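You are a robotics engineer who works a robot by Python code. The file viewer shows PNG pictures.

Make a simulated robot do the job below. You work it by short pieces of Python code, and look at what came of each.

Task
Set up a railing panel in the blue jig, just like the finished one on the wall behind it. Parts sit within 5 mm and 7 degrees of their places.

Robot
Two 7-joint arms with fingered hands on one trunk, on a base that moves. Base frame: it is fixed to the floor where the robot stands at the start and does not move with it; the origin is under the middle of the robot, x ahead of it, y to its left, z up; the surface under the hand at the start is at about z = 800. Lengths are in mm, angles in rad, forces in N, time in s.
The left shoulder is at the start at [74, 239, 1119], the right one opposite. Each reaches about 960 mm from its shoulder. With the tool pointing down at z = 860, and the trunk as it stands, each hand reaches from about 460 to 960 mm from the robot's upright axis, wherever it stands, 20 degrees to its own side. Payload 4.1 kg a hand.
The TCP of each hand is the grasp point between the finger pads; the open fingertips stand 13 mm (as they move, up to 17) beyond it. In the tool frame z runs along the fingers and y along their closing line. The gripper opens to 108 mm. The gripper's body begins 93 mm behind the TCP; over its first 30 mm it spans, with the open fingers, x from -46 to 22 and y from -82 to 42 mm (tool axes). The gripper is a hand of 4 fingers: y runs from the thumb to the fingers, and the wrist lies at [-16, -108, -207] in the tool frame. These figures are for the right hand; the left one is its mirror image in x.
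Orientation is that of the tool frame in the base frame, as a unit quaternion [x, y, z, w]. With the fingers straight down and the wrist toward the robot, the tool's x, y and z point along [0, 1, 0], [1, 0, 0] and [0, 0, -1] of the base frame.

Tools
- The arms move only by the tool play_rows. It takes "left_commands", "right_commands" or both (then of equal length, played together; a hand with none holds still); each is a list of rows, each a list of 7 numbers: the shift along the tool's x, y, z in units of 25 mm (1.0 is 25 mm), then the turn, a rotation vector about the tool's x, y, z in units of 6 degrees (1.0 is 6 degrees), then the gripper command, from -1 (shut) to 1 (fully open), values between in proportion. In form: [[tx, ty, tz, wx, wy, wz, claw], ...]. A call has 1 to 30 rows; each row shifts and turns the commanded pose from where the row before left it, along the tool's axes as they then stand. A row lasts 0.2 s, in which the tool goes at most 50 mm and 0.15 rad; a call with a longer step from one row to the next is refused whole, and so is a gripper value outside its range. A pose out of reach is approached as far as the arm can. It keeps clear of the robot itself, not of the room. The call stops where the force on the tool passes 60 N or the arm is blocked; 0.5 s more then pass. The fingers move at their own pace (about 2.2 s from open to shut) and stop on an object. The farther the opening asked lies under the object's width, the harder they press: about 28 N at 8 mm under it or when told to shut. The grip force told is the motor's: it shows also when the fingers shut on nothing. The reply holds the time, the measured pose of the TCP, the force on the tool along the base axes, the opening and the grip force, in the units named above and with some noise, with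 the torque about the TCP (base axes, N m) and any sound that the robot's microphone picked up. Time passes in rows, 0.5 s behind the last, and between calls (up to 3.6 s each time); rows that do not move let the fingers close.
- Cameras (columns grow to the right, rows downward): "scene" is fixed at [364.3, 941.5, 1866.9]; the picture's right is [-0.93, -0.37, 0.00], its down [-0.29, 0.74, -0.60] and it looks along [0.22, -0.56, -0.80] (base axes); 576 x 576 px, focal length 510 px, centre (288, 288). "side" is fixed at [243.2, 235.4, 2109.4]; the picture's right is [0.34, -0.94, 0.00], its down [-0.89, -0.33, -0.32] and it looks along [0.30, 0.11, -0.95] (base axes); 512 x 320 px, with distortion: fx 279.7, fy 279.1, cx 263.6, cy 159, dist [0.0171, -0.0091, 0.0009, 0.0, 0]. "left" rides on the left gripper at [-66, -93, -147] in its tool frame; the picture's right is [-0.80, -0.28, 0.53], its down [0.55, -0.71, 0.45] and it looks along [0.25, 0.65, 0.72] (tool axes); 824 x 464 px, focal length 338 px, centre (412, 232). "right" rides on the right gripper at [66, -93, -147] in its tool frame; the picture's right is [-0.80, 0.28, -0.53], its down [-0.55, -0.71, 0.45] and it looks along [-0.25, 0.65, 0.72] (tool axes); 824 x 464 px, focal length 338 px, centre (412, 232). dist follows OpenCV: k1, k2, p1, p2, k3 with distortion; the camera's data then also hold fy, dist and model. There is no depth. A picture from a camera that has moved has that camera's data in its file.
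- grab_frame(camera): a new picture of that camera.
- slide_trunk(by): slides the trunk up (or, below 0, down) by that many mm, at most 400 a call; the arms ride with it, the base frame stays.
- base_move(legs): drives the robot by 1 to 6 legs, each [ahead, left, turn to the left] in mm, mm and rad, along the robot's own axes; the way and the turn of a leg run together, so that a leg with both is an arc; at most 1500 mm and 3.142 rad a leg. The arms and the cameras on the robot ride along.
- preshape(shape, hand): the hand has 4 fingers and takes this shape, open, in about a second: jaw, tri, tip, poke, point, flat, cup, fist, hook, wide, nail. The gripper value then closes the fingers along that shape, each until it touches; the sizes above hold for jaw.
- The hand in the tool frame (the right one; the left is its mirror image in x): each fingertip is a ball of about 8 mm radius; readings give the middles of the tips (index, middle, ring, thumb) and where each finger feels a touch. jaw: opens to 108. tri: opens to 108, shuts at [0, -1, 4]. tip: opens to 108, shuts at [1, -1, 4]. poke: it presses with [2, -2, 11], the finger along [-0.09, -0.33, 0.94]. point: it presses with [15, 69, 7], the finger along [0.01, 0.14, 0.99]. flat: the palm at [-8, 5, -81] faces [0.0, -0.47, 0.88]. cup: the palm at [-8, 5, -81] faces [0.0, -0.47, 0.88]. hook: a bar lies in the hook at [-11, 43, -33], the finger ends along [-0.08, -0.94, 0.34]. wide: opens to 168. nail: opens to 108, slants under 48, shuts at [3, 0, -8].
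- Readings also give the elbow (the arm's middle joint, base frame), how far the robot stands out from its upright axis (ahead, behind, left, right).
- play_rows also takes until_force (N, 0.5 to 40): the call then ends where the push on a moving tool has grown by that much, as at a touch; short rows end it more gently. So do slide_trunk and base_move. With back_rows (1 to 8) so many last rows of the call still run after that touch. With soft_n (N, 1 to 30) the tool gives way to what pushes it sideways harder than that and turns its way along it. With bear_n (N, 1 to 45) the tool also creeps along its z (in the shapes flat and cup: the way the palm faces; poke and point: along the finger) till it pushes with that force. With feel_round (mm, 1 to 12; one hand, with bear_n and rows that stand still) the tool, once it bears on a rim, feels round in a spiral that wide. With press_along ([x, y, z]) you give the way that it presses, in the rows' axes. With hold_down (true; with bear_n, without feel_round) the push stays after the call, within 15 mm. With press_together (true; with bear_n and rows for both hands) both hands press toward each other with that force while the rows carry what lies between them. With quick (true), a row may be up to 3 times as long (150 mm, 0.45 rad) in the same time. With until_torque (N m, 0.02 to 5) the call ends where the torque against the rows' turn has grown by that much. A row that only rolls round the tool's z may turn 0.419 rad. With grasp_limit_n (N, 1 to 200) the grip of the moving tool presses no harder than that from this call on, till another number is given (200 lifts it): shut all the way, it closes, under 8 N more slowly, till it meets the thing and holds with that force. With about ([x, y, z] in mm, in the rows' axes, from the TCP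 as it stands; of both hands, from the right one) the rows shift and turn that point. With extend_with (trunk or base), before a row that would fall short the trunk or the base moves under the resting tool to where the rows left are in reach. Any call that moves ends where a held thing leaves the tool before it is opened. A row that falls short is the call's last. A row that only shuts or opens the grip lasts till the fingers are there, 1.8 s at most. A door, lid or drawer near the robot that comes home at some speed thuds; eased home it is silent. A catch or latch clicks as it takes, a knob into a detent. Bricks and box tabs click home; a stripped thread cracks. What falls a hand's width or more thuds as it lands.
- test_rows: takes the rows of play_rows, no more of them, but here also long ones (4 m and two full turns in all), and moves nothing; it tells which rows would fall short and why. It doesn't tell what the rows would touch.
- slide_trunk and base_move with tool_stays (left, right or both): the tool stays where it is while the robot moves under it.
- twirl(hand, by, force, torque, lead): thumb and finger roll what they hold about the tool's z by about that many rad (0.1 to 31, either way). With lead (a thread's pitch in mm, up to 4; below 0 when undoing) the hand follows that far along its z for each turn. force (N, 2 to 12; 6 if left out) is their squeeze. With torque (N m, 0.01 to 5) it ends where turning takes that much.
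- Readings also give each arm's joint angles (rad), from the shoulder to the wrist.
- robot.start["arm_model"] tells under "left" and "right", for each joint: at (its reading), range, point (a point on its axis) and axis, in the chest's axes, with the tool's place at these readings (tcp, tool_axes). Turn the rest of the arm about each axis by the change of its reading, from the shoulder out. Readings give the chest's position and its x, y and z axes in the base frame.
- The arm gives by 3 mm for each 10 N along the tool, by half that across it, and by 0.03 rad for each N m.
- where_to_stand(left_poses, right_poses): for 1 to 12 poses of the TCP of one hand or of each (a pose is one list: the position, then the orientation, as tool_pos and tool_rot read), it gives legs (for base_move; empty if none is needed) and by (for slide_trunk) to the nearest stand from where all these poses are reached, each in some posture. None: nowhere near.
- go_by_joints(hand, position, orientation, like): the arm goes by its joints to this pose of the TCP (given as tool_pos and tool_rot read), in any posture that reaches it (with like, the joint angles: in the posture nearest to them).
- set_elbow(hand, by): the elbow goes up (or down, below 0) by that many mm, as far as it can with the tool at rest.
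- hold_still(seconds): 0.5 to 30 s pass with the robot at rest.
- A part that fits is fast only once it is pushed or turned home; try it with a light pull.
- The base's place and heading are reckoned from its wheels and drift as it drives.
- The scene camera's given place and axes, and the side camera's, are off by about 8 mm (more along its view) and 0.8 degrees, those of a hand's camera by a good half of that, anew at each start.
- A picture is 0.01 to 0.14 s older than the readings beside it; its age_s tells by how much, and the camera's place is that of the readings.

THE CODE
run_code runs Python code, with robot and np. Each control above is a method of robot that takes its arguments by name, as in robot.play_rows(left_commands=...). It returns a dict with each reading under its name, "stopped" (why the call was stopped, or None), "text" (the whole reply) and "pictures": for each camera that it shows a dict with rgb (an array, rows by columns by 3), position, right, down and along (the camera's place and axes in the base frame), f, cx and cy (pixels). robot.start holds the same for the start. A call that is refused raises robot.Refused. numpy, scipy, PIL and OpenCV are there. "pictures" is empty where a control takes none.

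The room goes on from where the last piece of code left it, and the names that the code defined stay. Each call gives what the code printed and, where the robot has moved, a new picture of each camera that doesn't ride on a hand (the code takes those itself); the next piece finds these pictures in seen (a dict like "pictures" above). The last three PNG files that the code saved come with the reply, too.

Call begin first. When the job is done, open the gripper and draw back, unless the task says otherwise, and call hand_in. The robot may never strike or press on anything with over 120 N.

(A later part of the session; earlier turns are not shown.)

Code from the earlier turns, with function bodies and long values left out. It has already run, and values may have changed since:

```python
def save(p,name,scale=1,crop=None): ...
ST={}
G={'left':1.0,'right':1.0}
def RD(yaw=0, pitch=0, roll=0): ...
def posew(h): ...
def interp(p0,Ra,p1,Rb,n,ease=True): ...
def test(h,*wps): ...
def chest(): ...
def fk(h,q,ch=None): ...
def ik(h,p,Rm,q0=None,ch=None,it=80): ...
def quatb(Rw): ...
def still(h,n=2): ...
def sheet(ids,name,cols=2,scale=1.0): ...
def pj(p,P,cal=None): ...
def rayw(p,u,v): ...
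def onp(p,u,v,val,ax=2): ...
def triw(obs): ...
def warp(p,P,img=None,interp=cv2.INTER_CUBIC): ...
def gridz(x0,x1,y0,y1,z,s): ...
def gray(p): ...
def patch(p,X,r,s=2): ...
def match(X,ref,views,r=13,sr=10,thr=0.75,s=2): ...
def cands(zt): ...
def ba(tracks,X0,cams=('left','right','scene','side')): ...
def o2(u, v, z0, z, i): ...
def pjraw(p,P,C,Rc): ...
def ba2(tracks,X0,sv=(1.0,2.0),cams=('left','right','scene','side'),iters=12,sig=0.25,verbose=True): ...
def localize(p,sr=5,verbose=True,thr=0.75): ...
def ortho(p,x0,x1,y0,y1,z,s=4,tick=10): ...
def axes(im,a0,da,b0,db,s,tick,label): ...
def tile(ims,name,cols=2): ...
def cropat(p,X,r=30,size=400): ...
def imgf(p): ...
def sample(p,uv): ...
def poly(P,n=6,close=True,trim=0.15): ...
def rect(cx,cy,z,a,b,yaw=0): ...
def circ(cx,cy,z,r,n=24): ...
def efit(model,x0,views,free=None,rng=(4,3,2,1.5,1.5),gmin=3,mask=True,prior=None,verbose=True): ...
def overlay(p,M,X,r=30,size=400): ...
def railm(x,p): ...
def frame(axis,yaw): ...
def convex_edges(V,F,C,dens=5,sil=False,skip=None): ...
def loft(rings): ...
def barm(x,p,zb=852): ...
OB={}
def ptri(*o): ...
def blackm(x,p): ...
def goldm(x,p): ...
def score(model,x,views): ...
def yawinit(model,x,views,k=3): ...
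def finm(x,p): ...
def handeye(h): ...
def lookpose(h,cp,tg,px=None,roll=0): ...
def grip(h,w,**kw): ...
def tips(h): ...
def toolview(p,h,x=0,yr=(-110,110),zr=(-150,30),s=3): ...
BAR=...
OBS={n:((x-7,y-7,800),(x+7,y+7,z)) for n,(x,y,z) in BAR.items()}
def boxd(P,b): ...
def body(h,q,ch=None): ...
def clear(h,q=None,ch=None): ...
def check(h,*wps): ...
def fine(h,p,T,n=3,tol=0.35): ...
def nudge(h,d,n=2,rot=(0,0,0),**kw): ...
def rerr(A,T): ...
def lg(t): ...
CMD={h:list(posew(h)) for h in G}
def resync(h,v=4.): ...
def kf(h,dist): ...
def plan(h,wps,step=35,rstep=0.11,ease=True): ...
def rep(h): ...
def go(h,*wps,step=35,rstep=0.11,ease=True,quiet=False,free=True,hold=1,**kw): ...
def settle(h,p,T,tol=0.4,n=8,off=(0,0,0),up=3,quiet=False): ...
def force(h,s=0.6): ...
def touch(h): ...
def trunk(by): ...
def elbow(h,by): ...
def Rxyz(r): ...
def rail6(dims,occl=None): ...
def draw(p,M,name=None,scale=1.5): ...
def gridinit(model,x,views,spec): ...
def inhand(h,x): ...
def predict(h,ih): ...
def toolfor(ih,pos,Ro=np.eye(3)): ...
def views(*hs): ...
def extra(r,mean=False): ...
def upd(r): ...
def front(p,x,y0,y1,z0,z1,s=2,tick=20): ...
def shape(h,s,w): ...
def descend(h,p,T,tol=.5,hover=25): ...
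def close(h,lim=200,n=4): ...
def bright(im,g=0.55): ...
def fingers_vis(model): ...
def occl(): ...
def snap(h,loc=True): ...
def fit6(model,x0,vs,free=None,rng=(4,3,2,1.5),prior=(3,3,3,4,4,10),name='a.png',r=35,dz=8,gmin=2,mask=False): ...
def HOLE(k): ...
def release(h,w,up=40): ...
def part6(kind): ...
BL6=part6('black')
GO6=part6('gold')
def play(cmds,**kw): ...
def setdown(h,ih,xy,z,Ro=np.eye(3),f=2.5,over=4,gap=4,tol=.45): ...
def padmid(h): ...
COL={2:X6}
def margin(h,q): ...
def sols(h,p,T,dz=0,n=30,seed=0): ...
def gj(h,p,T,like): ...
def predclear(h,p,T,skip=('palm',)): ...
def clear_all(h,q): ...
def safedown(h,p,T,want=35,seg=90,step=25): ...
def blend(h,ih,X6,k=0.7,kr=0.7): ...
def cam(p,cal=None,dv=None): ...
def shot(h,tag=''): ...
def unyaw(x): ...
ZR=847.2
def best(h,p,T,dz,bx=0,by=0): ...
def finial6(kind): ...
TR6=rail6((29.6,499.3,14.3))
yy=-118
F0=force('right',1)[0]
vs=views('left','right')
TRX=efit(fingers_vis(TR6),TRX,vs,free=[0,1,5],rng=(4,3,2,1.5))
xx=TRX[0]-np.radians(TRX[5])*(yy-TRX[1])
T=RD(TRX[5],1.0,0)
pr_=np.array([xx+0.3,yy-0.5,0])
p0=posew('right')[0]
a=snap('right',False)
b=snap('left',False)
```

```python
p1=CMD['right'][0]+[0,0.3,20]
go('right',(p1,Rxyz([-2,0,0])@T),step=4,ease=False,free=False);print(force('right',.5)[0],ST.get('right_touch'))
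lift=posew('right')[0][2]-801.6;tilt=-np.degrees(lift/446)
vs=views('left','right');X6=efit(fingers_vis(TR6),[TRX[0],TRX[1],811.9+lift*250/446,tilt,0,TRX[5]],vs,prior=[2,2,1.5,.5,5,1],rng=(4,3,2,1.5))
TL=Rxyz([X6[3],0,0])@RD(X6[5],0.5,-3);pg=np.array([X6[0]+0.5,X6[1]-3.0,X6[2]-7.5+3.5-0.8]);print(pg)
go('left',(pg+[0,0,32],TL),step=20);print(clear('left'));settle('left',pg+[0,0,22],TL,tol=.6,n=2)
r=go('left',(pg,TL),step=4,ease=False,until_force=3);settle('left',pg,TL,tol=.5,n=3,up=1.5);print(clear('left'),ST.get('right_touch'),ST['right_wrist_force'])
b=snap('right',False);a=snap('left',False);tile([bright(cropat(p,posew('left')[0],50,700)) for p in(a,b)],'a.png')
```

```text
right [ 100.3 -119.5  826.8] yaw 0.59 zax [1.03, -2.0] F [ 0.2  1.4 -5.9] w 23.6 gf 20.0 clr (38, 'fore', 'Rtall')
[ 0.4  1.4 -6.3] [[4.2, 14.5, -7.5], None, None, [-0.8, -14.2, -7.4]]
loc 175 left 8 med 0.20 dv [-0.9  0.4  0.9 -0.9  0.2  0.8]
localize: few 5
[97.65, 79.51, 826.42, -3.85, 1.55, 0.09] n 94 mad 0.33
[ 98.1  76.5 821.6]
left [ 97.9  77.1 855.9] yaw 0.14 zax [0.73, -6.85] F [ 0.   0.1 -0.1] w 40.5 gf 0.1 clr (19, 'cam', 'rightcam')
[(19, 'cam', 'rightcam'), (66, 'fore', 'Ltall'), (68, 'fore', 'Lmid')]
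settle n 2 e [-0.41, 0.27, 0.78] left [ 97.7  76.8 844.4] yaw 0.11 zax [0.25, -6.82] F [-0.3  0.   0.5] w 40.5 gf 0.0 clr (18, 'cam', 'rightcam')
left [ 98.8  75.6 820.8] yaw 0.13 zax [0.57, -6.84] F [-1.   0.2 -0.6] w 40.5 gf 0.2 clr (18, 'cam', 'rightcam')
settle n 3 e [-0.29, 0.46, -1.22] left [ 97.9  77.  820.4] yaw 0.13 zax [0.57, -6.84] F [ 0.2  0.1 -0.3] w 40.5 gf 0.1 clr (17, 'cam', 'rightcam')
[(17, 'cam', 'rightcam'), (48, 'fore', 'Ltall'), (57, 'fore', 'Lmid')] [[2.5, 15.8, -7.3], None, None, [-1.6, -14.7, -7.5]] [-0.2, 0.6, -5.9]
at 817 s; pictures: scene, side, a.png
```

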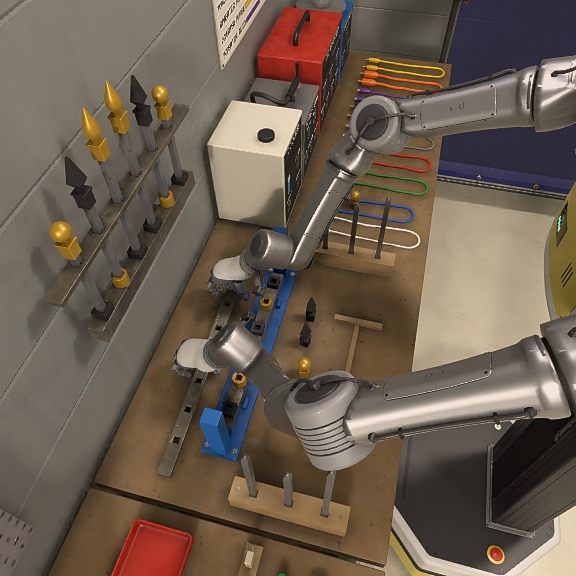

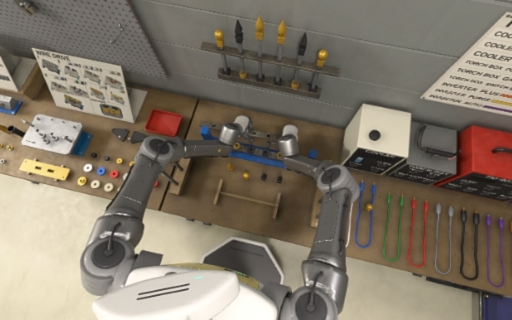

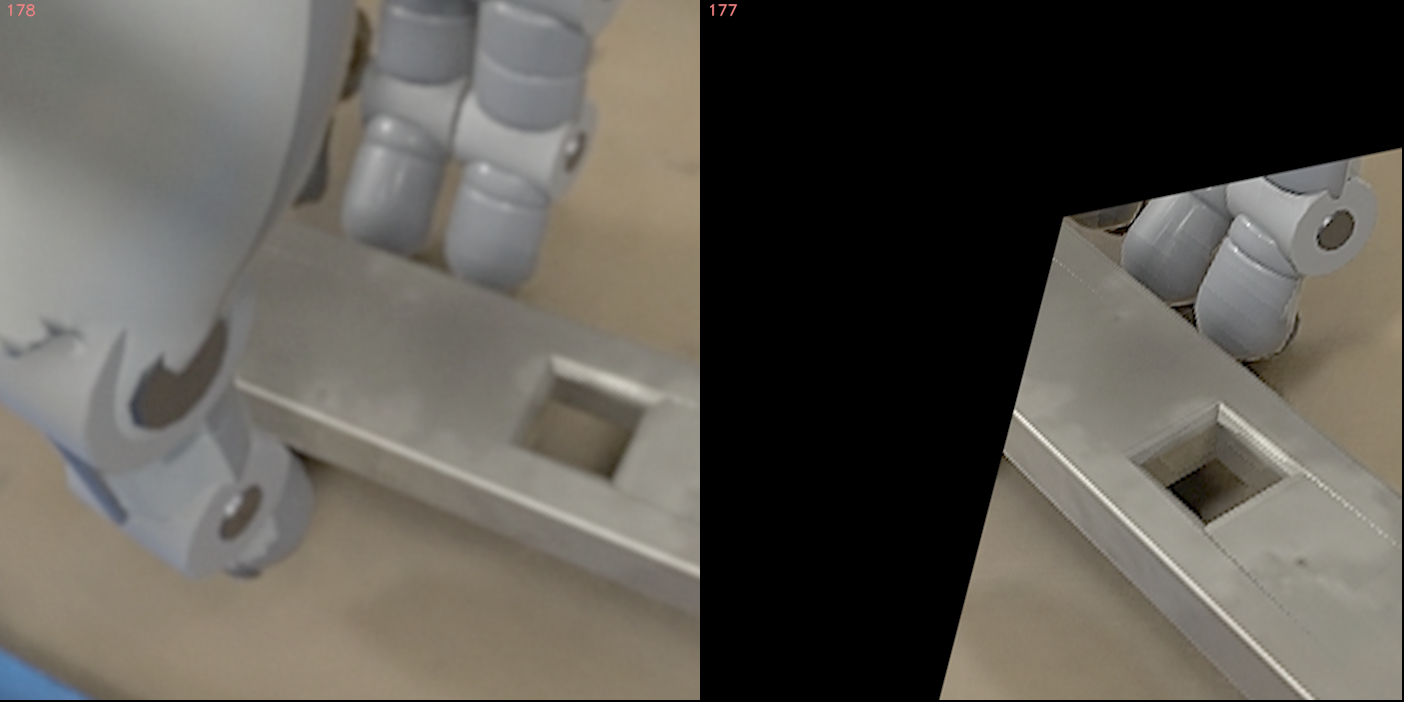

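```python
Xr=efit(fingers_vis(TR6),X6,[a,b],prior=[2,2,.7,.5,3,1],rng=(5,4,3,2,1.5));ih=inhand('left',Xr);print(ih[0])
dy=ih[0][0]-3.0
if abs(dy)>.8: settle('left',posew('left')[0]+[0,dy,.5],TL,tol=.5,n=3,up=1.5)
close('left',200,n=3)
ih=inhand('left',Xr);print(ih[0])
go('left',(CMD['left'][0]+[0,0,3],None),step=3,ease=False,free=False);print(ST['right_wrist_force'])
grip('right',46);resync('right');go('right',(CMD['right'][0]+[0,-5,45],None),step=12,quiet=True)
rep('left');print(ST['left_touch'])
go('left',(CMD['left'][0]+[0,0,8],Rxyz([3.5,0,0])@CMD['left'][1]),step=3,rstep=.015,ease=False,free=False)
for i in range(2):
    vs=views('left','right');X6=efit(fingers_vis(TR6),predict('left',ih),vs,prior=[3,3,3,2,5,2],rng=(8,6,4,3,2,1.5));ih=inhand('left',X6);print(ih[0],force('left',1.5),ST['left_touch'])
draw(vs[0],TR6(X6,a),'a.png');draw(vs[1],TR6(X6,a),'b.png')
```

```text
[97.72, 77.97, 824.67, -3.45, -0.75, 0.49] n 81 mad 0.47
[ 0.5 -0.1 -4.4]
settle n 3 e [-0.06, -0.51, 0.6] left [ 97.8  73.9 821.5] yaw 0.13 zax [0.57, -6.84] F [-0.1  0.2 -0.7] w 40.5 gf 0.0 clr (15, 'cam', 'rightcam')
left [ 98.2  74.2 821.5] yaw -0.02 zax [0.65, -6.77] F [ 2.1 -0.1  0.5] w 22.6 gf 27.8 clr (16, 'cam', 'rightcam')
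  tips [[-7.6, 20.0, 3.5], [9.9, 19.6, 3.6], [28.2, 19.2, -0.3], [1.1, -19.5, 3.3]] touch [[-9.1, 14.8, 4.3], [10.5, 14.5, 4.1], [28.3, 15.7, -0.1], [0.3, -15.1, 2.3]]
[ 3.4 -0.5 -3.6]
left [ 98.4  74.1 822. ] yaw -0.02 zax [0.64, -6.93] F [-1.6 -0.  -3.7] w 22.5 gf 27.7 clr (15, 'cam', 'rightcam')
[0.6, 0.1, -4.1]
left [ 98.1  74.3 820.3] yaw 0.29 zax [0.51, -6.75] F [ -0.7  -0.  -10.3] w 21.8 gf 27.5 clr (27, 'cam', 'rightcam')
[[-9.3, 14.3, 4.2], [8.9, 14.1, 4.7], [27.9, 13.8, -0.3], [0.5, -15.2, 2.9]]
left [ 98.6  74.8 832.2] yaw 0.10 zax [0.21, -3.34] F [  0.2  -0.5 -10.7] w 21.7 gf 28.0 clr (16, 'cam', 'rightcam')
localize: few 5
loc 180 right 6 med 0.24 dv [ 0.3 -0.2  2.2  0.5 -0.9  0.2]
[97.1, 79.14, 834.67, -1.0, -2.08, -0.1] n 71 mad 0.23
[ 4.2 -1.5 -2.7] (array([  0.2,   0. , -10.9]), array([-0.,  0.,  0.])) [[-9.9, 14.0, 3.8], [8.5, 14.3, 4.1], [27.0, 14.0, 1.0], [0.8, -15.8, 1.6]]
localize: few 5
loc 182 right 6 med 0.27 dv [ 0.4 -0.3  2.1  0.4 -0.9  0.2]
[97.12, 79.12, 834.69, -1.23, -1.98, 0.31] n 72 mad 0.26
[ 4.2 -1.5 -2.6] (array([  0.1,   0. , -10.6]), array([-0., -0., -0.])) [[-9.1, 14.2, 4.4], [9.0, 13.8, 4.0], [27.6, 13.9, 1.4], [1.6, -15.9, 2.3]]
at 831 s; pictures: scene, side, a.png, b.png
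```

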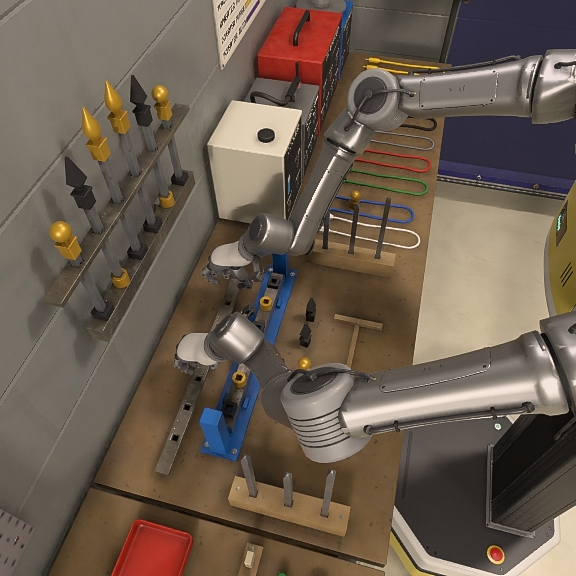

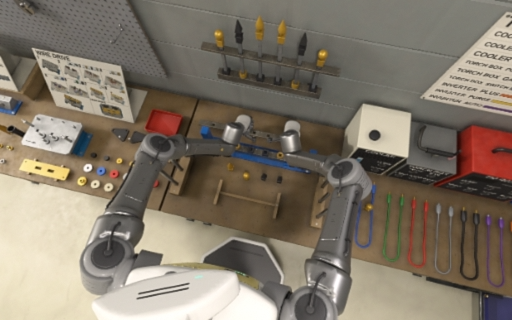

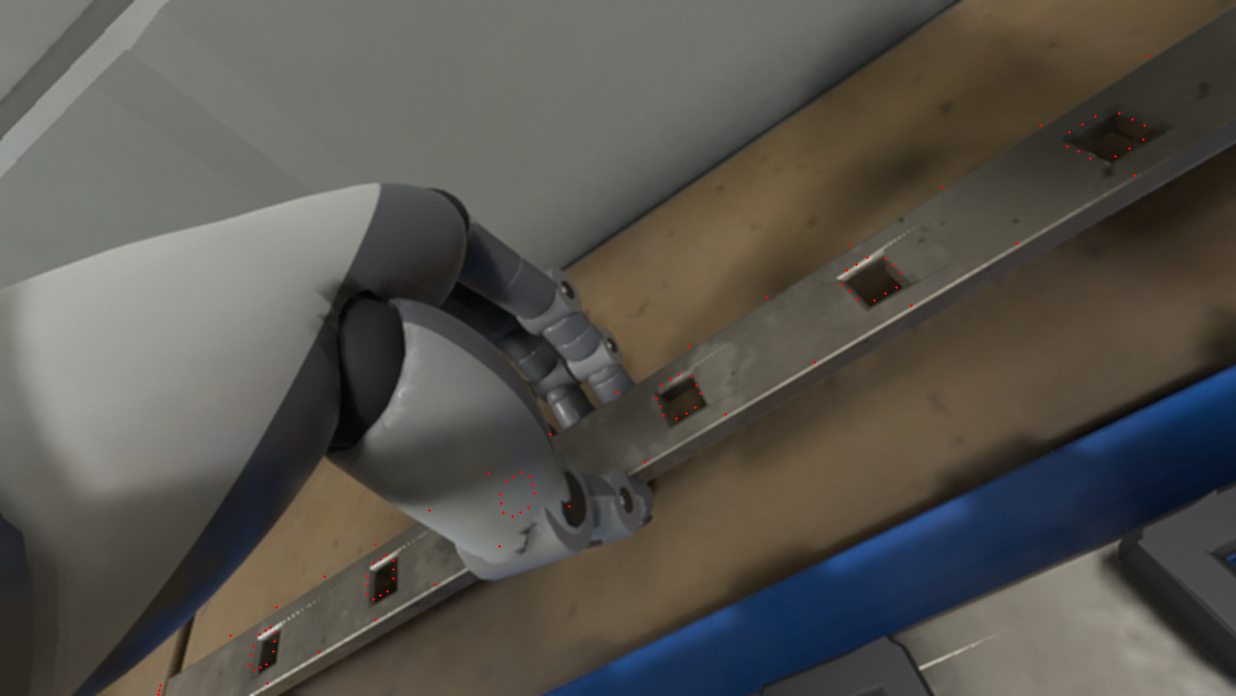

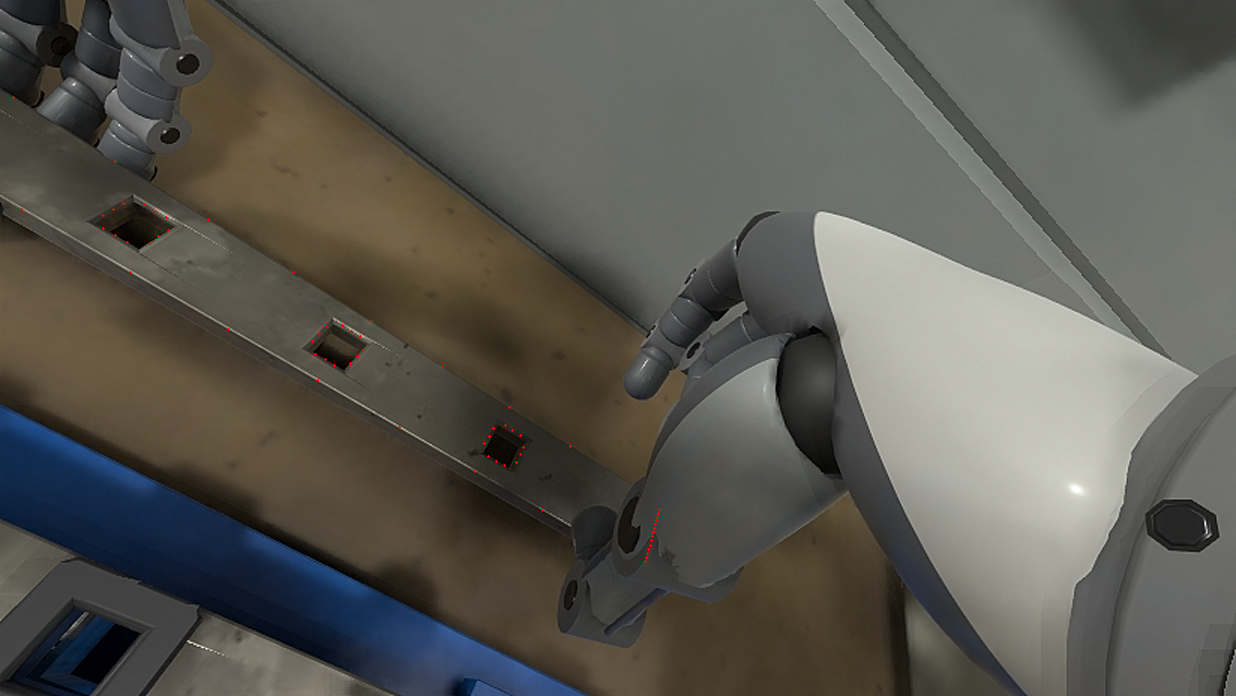

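```python
go('right',([70,-150,1000],RD(10,0)),([-10,-190,1130],RD(45,0)),step=40,rstep=.14,hold=0)
a=snap('left',False);a['dv']=np.array([-.5,0,1.2,0,0,0]);b=snap('right');X6=efit(fingers_vis(TR6),predict('left',ih),[a,b],prior=[3,3,3,2,5,2],rng=(8,6,4,3,2,1.5));ih=inhand('left',X6);print(ih[0],ST['left_touch'])
assert abs(X6[3])<3
p,T=toolfor(ih,[92,70,1020],Rxyz([0.3,-1,0]));p2,T2=toolfor(ih,[0,0,1015],Rxyz([0.3,-1,0]))
go('left',(p,T),(p2,T2),step=18)
vs=views('left','right','scene');X6=efit(fingers_vis(TR6),predict('left',ih),vs,prior=[3,3,3,2,5,2],rng=(8,6,4,3,2,1.5));ih=inhand('left',X6);print(ih[0],ST['left_touch'])
draw(vs[0],TR6(X6,a),'a.png');draw(vs[1],TR6(X6,a),'b.png')
```

```text
right [ -11.6 -188.3 1131.3] yaw 44.66 zax [-0.1, -0.21] F [ 0.3 -1.   0.3] w 47.3 gf 0.1 clr (130, 'palm', 'Rtall')
loc 184 right 28 med 0.22 dv [-0.6  0.9  0.5  1.4  0.8  1.5]
[95.28, 78.67, 834.65, -1.7, -1.23, 0.66] n 105 mad 0.24
[ 4.2 -3.3 -2.5] [[-9.1, 14.3, 4.5], [10.5, 13.9, 3.7], [27.3, 14.1, 1.2], [1.1, -15.7, 3.5]]
left [   2.7   -5.3 1012.2] yaw -0.16 zax [-0.0, -1.38] F [ -0.4   0.8 -11.3] w 21.6 gf 27.8 clr (102, 'cam', 'rightpalm')
loc 185 left 8 med 0.25 dv [-0.3  0.7  0.6 -0.7 -0.5  0.9]
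loc 186 right 30 med 0.21 dv [-0.6  0.9  0.6  2.   1.1  1.9]
[1.11, -0.52, 1013.28, -0.94, 0.62, 0.62] n 169 mad 0.29
[ 4.8 -1.6 -1.2] [[-9.2, 13.9, 3.8], [9.2, 13.9, 4.2], [26.6, 14.4, -0.2], [0.7, -16.3, 3.1]]
at 841 s; pictures: scene, side, a.png, b.png
```

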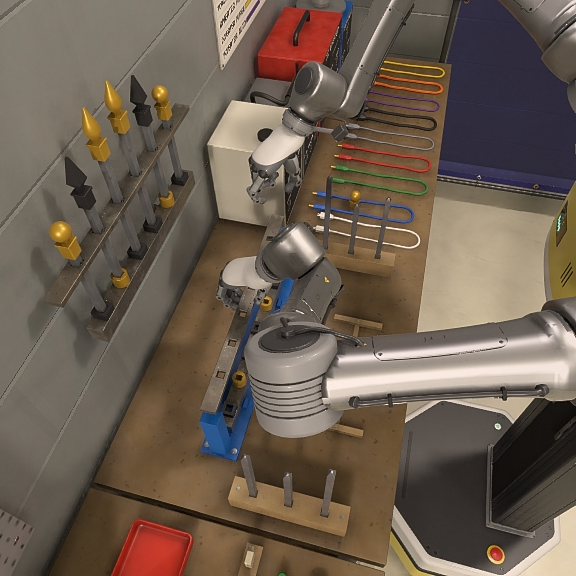

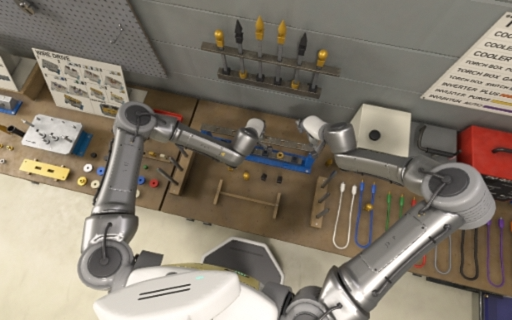

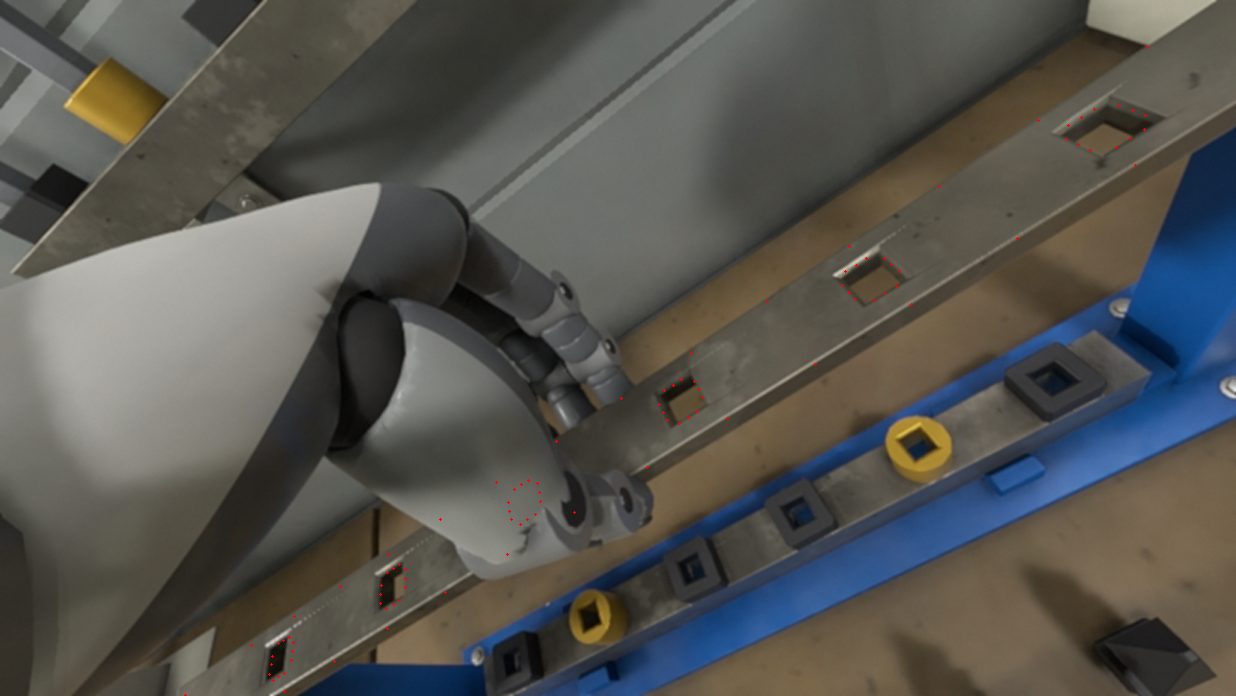

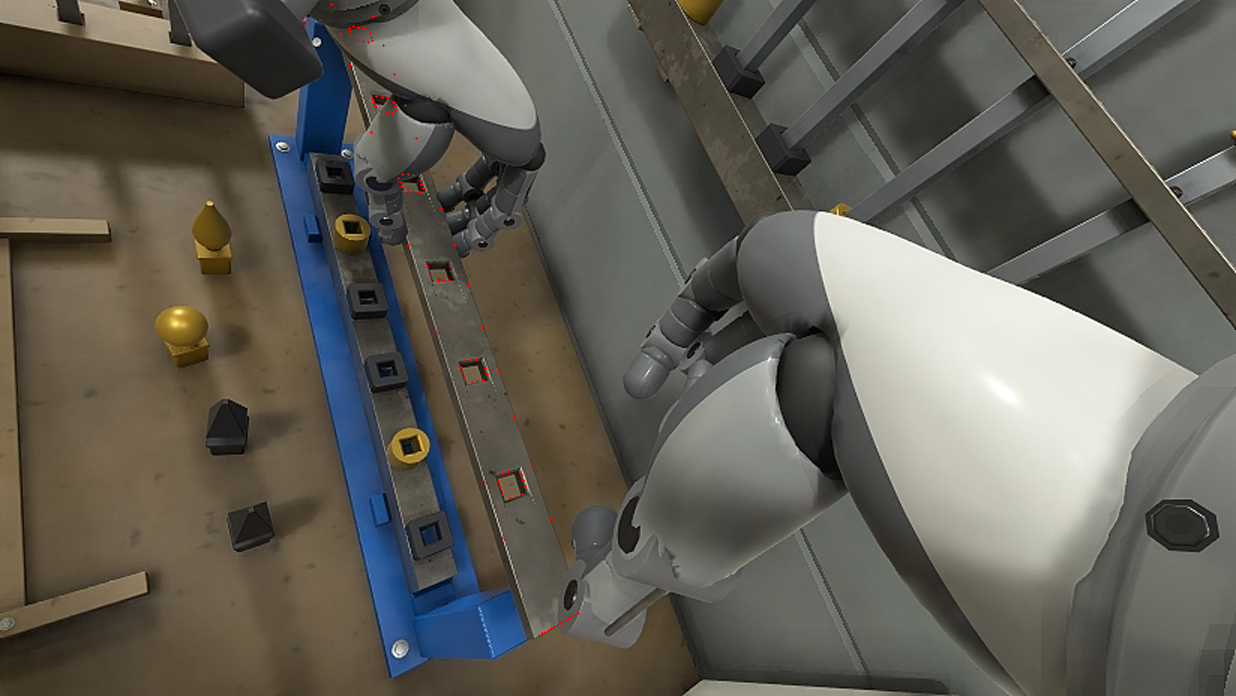

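```python
go('left',toolfor(ih,[0,0,988],Rxyz([0.1,0,0.1])),step=8)
vs=views('left','right','scene');X6=efit(fingers_vis(TR6),predict('left',ih),vs,prior=[2,2,2,1,3,1],rng=(5,4,3,2,1.5));ih=inhand('left',X6)
p,T=toolfor(ih,[-0.1,0,974],Rxyz([0,0,0.1]))
r=go('left',(p,T),step=1.5,ease=False,until_force=10);print(force('left'))
vs=views('left','right','scene');X6=efit(fingers_vis(TR6),predict('left',ih),vs,prior=[2,2,2,1,3,1],rng=(5,4,3,2,1.5));ih=inhand('left',X6)
draw(vs[1],TR6(X6,a),'b.png')
```

```text
left [  1.5  -3.7 986.7] yaw -0.73 zax [0.39, -0.27] F [ -0.   -0.3 -10.4] w 21.6 gf 28.0 clr (113, 'cam', 'rightpalm')
loc 188 left 9 med 0.22 dv [ 0.3 -0.6  1.9 -2.6 -1.5  0.3]
loc 189 right 30 med 0.15 dv [-0.8  0.9  0.4  1.3  1.1  1.5]
[0.08, 0.32, 988.64, -0.19, 2.14, 0.32] n 177 mad 0.30
  >> stopped in row 10 (left hand): the force on the tool changed by as much as was asked; the commanded pose now lies on the row's line, as far along as the tool got
left [  1.8  -4.2 977.8] yaw -1.12 zax [1.99, -0.54] F [-1.1 -0.8 -5.9] w 21.6 gf 28.1 clr (123, 'cam', 'rightpalm')
(array([-0.3, -0.6, -6.5]), array([-0. ,  0.1,  0. ]))
loc 191 left 9 med 0.20 dv [ 0.3  0.6  1.   0.4 -1.   0. ]
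loc 192 right 27 med 0.17 dv [-0.7  1.   0.4  1.4  0.6  1.5]
[-0.42, 0.52, 980.26, -0.0, 1.06, 0.33] n 194 mad 0.29
at 846 s; pictures: scene, side, b.png
```

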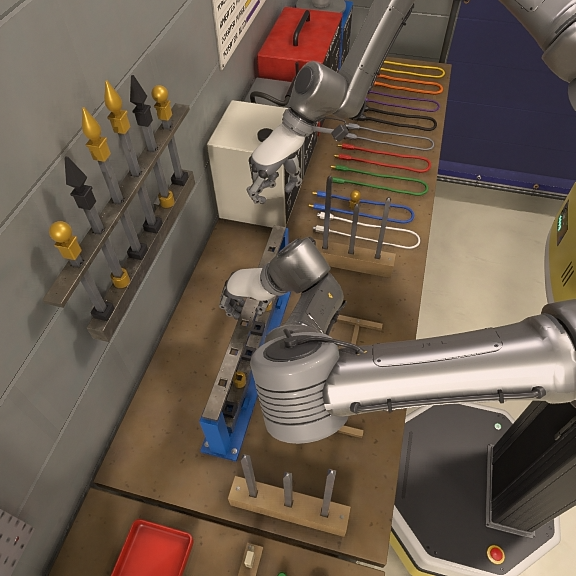

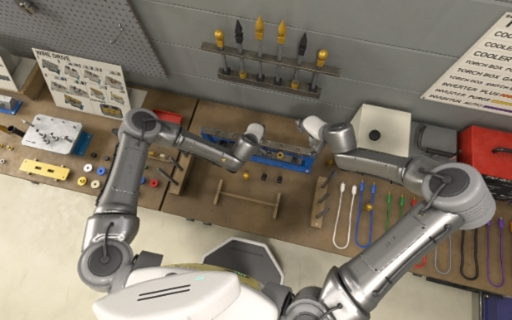

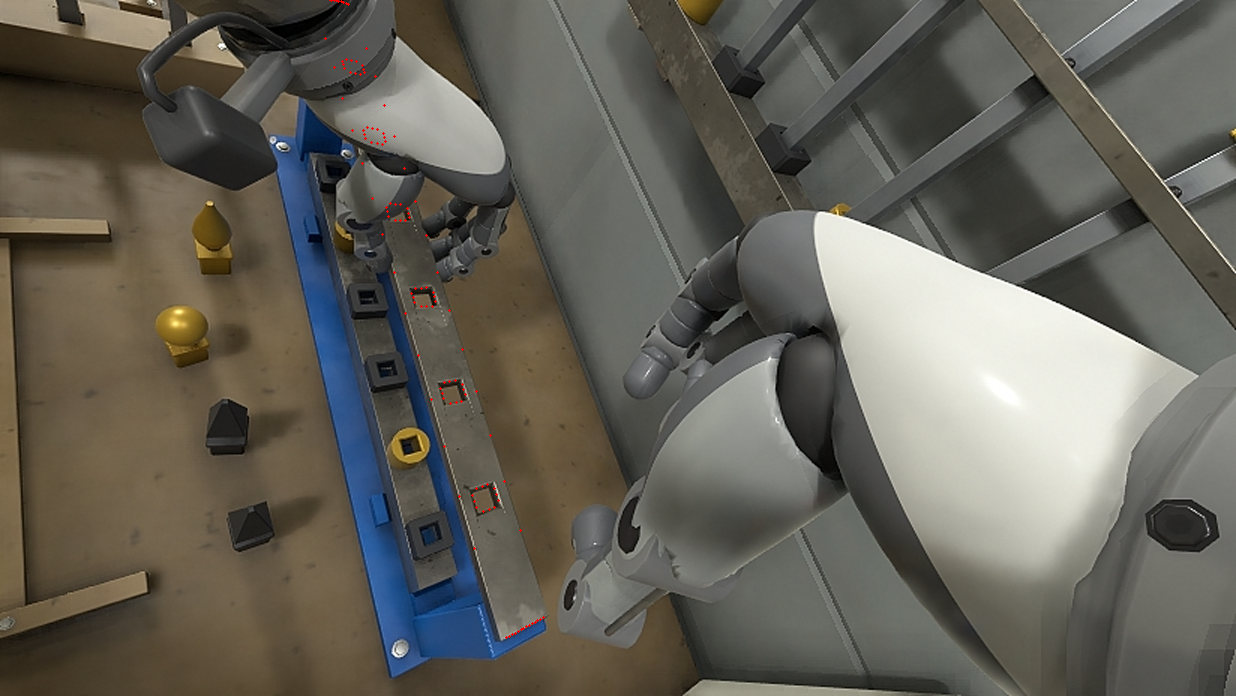

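```python
go('left',(CMD['left'][0]+[0.2,-0.3,-3],Rxyz([0,0,-.15])@CMD['left'][1]),step=1.5,ease=False,free=False);print(force('left'))
release('left',48,60)
vs=[]
go('left',([10,120,1100],RD(-15,-20)));vs+=views('left','right')
go('left',([10,260,1130],RD(-40,-20)));go('right',([20,-40,1110],RD(25,-20)));vs+=views('left','right','scene')
TOP=efit(fingers_vis(TR6),[0,0,981,0,0,0.2],vs,prior=[2,2,2,.1,.1,1],rng=(4,3,2,1.5))
for k in range(6): COL[k]=fit6(GO6 if k in(1,4) else BL6,COL[k]*[1,1,0,0,0,1]+[0,0,ZR,0,0,0],vs[:4],free=[0,1,5],name=None,rng=(2,1.5,1.5),mask=True)
print([np.round(COL[k][:2]-HOLE(k),1).tolist() for k in range(6)])
draw(vs[3],TR6(TOP,a),'a.png');draw(vs[2],TR6(TOP,a),'b.png')
```

```text
left [  3.3  -3.9 978.9] yaw -1.12 zax [2.09, -0.31] F [-0.8 -0.5 -2. ] w 21.6 gf 28.5 clr (122, 'cam', 'rightpalm')
(array([-0.7,  0.6, -0.3]), array([-0. ,  0.1, -0. ]))
left [   9.   120.3 1100. ] yaw -15.07 zax [-18.66, 4.82] F [ 0.4 -0.1 -0.4] w 48.5 gf 0.0 clr (90, 'palm', 'model')
loc 194 left 36 med 0.30 dv [-0.5 -0.6 -0.4 -2.7  0.2  2.2]
loc 195 right 48 med 0.14 dv [-0.3  0.   0.1 -0.   0.1  0.8]
left [  11.1  258.7 1129.9] yaw -40.17 zax [-14.98, 12.77] F [-0.5 -0.2  0.3] w 48.5 gf 0.0 clr (92, 'palm', 'model')
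right [  21.6  -39.2 1108.8] yaw 24.94 zax [-18.02, -8.53] F [ 0.3 -0.1 -0.1] w 47.3 gf 0.1 clr (76, 'palm', 'model')
loc 196 left 46 med 0.26 dv [-0.6 -0.8 -1.  -1.5  0.9 -0.2]
loc 197 right 41 med 0.18 dv [-0.8 -0.6  0.2  0.3  1.5 -0. ]
[-1.11, 0.48, 980.48, 0.15, -0.06, 0.21] n 445 mad 0.30
[-0.2, -174.42, 847.2, 0.0, 0.0, 0.89] n 105 mad 0.31
[-0.46, -104.8, 847.2, 0.0, 0.0, -2.46] n 174 mad 0.29
[-0.47, -34.13, 847.2, 0.0, 0.0, 1.22] n 166 mad 0.29
[-0.64, 36.14, 847.2, 0.0, 0.0, -1.1] n 162 mad 0.29
[-0.15, 104.96, 847.2, 0.0, 0.0, -1.17] n 185 mad 0.17
[-0.11, 174.3, 847.2, 0.0, 0.0, -0.55] n 155 mad 0.28
[[-0.4, 0.3], [-0.5, 0.0], [-0.4, 0.8], [-0.5, 1.3], [0.1, 0.2], [0.3, -0.3]]
at 861 s; pictures: scene, side, a.png, b.png
```

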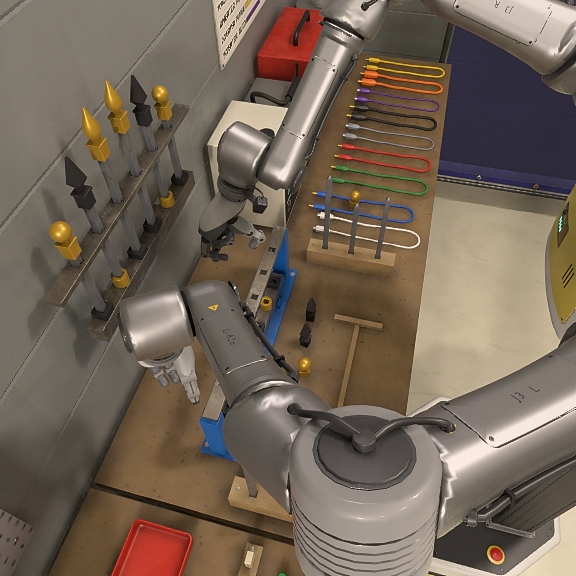

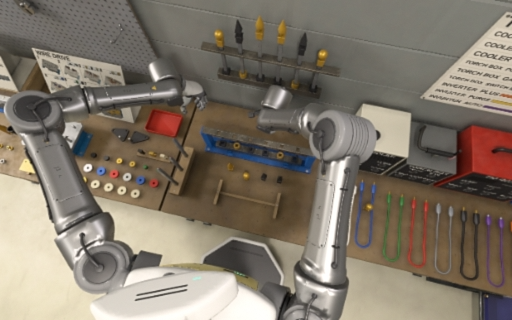

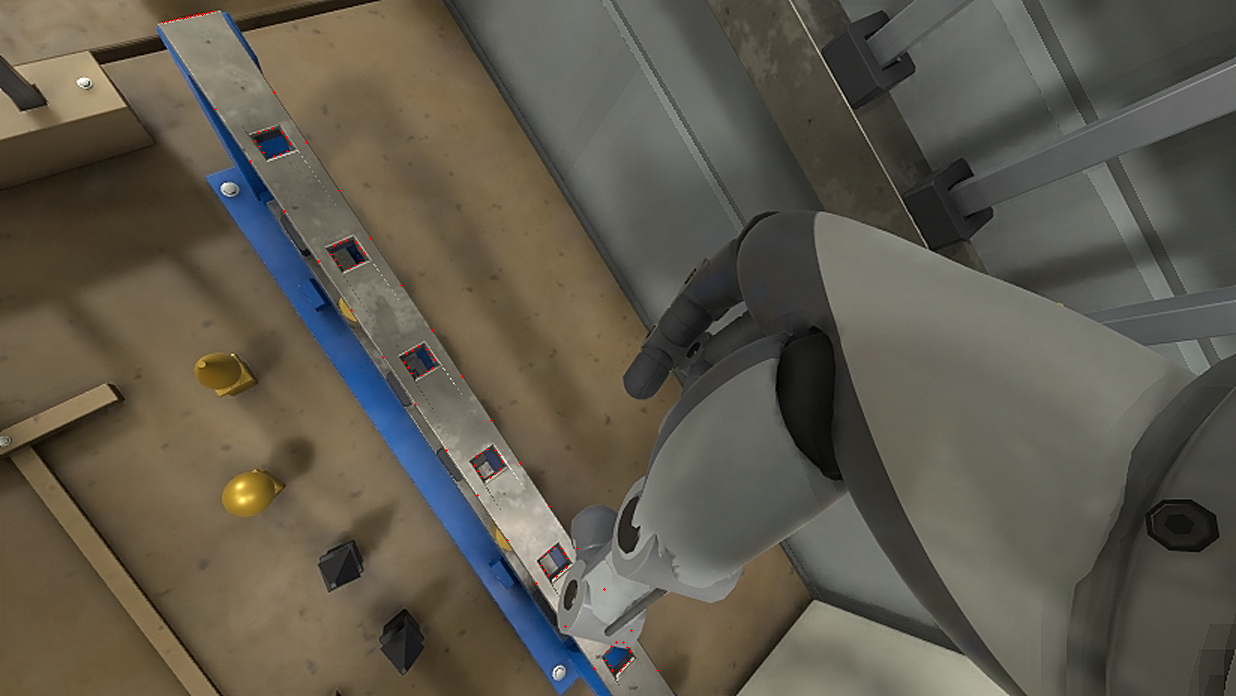

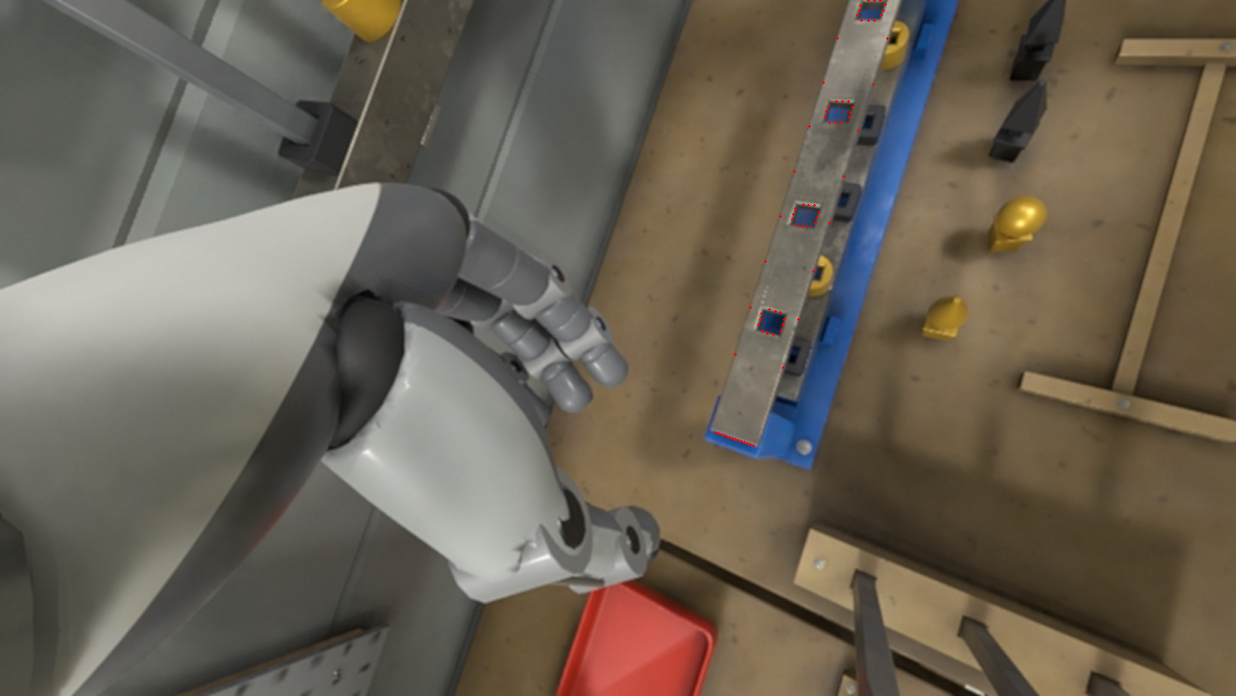

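```python
import inspect
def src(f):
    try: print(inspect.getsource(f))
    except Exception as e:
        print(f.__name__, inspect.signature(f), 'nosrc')
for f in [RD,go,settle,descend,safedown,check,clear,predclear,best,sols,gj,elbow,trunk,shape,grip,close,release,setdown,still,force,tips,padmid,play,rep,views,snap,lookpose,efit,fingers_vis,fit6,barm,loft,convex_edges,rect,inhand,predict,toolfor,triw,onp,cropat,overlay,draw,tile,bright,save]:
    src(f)
print(OBS)
print(BAR); print(COL); print(OB)
vs=views('left','right','scene')
print(type(vs), [type(v) for v in vs], vs[0].keys())
```

```text
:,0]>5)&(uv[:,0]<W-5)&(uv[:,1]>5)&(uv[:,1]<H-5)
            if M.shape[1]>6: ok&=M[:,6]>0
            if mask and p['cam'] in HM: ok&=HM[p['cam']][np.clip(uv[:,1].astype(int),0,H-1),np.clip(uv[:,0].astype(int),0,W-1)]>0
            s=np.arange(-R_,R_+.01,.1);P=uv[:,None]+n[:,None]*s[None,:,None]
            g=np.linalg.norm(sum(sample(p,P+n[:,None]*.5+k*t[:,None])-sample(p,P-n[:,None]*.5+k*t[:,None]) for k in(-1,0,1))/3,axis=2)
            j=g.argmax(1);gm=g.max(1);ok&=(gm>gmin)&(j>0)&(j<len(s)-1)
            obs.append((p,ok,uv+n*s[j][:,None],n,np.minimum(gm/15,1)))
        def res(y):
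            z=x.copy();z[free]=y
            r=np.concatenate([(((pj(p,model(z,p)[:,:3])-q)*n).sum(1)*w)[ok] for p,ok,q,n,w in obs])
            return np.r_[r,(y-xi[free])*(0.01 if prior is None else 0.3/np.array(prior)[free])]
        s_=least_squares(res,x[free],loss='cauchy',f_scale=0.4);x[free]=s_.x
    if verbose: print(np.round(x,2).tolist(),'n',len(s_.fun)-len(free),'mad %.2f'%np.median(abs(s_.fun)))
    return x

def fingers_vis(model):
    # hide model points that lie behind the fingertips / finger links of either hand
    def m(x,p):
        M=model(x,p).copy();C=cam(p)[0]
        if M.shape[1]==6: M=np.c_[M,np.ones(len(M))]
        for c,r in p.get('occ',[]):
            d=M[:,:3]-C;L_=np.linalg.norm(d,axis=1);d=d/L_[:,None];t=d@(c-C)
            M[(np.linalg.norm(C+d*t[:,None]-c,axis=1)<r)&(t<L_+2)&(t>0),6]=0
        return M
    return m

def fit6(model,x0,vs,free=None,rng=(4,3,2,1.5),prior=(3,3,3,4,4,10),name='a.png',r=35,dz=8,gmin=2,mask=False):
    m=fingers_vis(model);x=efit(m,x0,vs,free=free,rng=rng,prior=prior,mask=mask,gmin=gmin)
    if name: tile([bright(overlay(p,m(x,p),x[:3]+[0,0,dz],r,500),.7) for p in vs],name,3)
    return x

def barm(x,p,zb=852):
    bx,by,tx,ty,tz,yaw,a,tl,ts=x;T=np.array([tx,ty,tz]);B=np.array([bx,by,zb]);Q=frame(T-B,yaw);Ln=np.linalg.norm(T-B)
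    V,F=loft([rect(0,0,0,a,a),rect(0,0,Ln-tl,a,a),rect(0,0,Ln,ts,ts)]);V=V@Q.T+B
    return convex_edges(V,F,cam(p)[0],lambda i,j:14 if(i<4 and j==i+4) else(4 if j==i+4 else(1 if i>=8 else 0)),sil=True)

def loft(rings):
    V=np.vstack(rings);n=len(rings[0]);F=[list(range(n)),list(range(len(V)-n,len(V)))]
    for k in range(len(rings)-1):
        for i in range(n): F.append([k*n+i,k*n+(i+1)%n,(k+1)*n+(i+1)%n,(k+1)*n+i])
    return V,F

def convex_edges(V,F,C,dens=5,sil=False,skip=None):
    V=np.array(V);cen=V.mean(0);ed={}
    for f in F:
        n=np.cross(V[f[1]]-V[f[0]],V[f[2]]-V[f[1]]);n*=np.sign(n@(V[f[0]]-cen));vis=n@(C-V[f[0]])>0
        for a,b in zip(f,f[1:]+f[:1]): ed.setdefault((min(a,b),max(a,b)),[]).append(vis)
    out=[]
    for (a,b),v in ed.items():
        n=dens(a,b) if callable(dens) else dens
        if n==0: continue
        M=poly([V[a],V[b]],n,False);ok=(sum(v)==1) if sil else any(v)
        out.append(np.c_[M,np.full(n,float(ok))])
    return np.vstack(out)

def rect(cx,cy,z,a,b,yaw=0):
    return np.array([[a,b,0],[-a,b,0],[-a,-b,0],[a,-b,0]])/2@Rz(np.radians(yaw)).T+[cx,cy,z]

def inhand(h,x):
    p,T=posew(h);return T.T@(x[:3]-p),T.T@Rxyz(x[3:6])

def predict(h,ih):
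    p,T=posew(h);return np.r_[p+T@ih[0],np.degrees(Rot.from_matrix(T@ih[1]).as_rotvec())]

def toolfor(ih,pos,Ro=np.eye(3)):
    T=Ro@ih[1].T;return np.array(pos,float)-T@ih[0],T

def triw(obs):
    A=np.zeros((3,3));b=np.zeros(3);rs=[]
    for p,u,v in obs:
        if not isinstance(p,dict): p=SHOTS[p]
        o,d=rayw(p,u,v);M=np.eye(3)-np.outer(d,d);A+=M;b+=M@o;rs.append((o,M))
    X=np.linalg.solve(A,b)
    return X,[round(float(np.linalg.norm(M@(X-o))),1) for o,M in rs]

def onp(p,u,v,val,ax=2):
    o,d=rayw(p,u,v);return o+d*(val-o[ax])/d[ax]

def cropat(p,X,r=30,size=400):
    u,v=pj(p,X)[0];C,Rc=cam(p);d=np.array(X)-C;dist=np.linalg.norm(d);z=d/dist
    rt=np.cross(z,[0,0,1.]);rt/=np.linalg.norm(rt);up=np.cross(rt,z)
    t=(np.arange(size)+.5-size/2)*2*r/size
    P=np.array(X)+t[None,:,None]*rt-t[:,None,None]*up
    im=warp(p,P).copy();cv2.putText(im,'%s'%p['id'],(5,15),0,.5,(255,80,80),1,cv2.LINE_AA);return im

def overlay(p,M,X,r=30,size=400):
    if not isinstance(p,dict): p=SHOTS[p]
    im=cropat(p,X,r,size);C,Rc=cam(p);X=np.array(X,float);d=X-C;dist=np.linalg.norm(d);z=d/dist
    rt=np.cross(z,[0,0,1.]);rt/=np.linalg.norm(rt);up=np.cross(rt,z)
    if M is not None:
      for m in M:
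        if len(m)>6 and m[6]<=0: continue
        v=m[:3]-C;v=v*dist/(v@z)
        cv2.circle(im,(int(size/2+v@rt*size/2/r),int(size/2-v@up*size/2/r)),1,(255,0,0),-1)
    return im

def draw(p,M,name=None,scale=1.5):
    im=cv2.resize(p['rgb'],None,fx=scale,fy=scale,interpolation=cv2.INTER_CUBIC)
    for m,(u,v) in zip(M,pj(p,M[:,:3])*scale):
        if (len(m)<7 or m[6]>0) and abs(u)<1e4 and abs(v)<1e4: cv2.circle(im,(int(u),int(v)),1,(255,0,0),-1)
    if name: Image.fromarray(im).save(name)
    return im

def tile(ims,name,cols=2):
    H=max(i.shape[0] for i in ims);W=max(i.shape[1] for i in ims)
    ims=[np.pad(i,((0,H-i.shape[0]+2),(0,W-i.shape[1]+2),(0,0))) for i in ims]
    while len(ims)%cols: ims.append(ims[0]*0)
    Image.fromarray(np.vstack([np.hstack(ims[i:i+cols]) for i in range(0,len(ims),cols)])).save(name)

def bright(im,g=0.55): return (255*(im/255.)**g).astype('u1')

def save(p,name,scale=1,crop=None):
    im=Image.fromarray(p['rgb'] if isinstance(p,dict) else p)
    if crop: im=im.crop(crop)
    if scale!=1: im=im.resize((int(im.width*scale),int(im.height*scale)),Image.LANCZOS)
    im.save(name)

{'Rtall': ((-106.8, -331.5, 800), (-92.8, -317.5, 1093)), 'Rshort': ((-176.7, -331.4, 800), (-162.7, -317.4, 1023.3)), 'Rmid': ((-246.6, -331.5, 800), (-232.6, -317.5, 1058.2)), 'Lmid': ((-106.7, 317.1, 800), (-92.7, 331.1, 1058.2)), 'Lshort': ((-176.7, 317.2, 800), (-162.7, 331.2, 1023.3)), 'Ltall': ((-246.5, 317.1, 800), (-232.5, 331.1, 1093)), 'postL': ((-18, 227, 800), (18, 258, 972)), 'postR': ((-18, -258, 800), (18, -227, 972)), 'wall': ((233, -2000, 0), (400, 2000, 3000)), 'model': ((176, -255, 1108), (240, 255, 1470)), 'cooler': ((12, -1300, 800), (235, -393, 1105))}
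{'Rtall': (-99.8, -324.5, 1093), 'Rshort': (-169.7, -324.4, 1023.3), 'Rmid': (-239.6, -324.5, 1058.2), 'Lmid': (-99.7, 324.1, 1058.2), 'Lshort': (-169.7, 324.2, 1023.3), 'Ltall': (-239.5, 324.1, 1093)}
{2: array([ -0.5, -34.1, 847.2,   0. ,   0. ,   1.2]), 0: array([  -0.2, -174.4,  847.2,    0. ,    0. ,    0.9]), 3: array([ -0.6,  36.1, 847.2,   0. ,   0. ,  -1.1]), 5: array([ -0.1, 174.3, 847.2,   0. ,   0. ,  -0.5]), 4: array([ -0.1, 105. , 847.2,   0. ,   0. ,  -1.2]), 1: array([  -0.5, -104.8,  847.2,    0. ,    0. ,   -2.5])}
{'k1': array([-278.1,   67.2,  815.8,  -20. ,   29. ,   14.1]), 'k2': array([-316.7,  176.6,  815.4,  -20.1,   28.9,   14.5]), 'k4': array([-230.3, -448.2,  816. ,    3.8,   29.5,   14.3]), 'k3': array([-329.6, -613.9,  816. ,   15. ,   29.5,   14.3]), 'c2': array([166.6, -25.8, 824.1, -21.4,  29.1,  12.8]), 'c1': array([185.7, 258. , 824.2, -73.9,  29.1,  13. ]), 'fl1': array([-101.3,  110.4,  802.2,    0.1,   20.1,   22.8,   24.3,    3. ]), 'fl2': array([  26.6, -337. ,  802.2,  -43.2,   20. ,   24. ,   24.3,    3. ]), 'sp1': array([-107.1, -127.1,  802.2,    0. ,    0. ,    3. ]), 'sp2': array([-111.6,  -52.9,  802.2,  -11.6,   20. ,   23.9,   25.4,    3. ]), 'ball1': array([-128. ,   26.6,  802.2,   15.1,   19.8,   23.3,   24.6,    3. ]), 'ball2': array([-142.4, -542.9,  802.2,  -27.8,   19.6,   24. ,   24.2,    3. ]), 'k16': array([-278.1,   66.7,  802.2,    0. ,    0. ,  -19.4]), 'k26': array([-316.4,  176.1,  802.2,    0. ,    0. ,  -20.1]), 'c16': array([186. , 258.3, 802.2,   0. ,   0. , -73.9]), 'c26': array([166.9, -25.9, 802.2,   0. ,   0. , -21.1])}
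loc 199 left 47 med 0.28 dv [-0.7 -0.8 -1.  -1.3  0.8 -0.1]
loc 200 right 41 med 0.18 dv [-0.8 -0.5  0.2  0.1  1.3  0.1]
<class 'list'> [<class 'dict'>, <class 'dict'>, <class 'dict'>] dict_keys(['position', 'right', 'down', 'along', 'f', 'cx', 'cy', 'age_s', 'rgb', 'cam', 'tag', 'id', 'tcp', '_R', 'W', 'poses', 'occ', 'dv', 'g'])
at 861 s; pictures: none, as the robot has not moved
```

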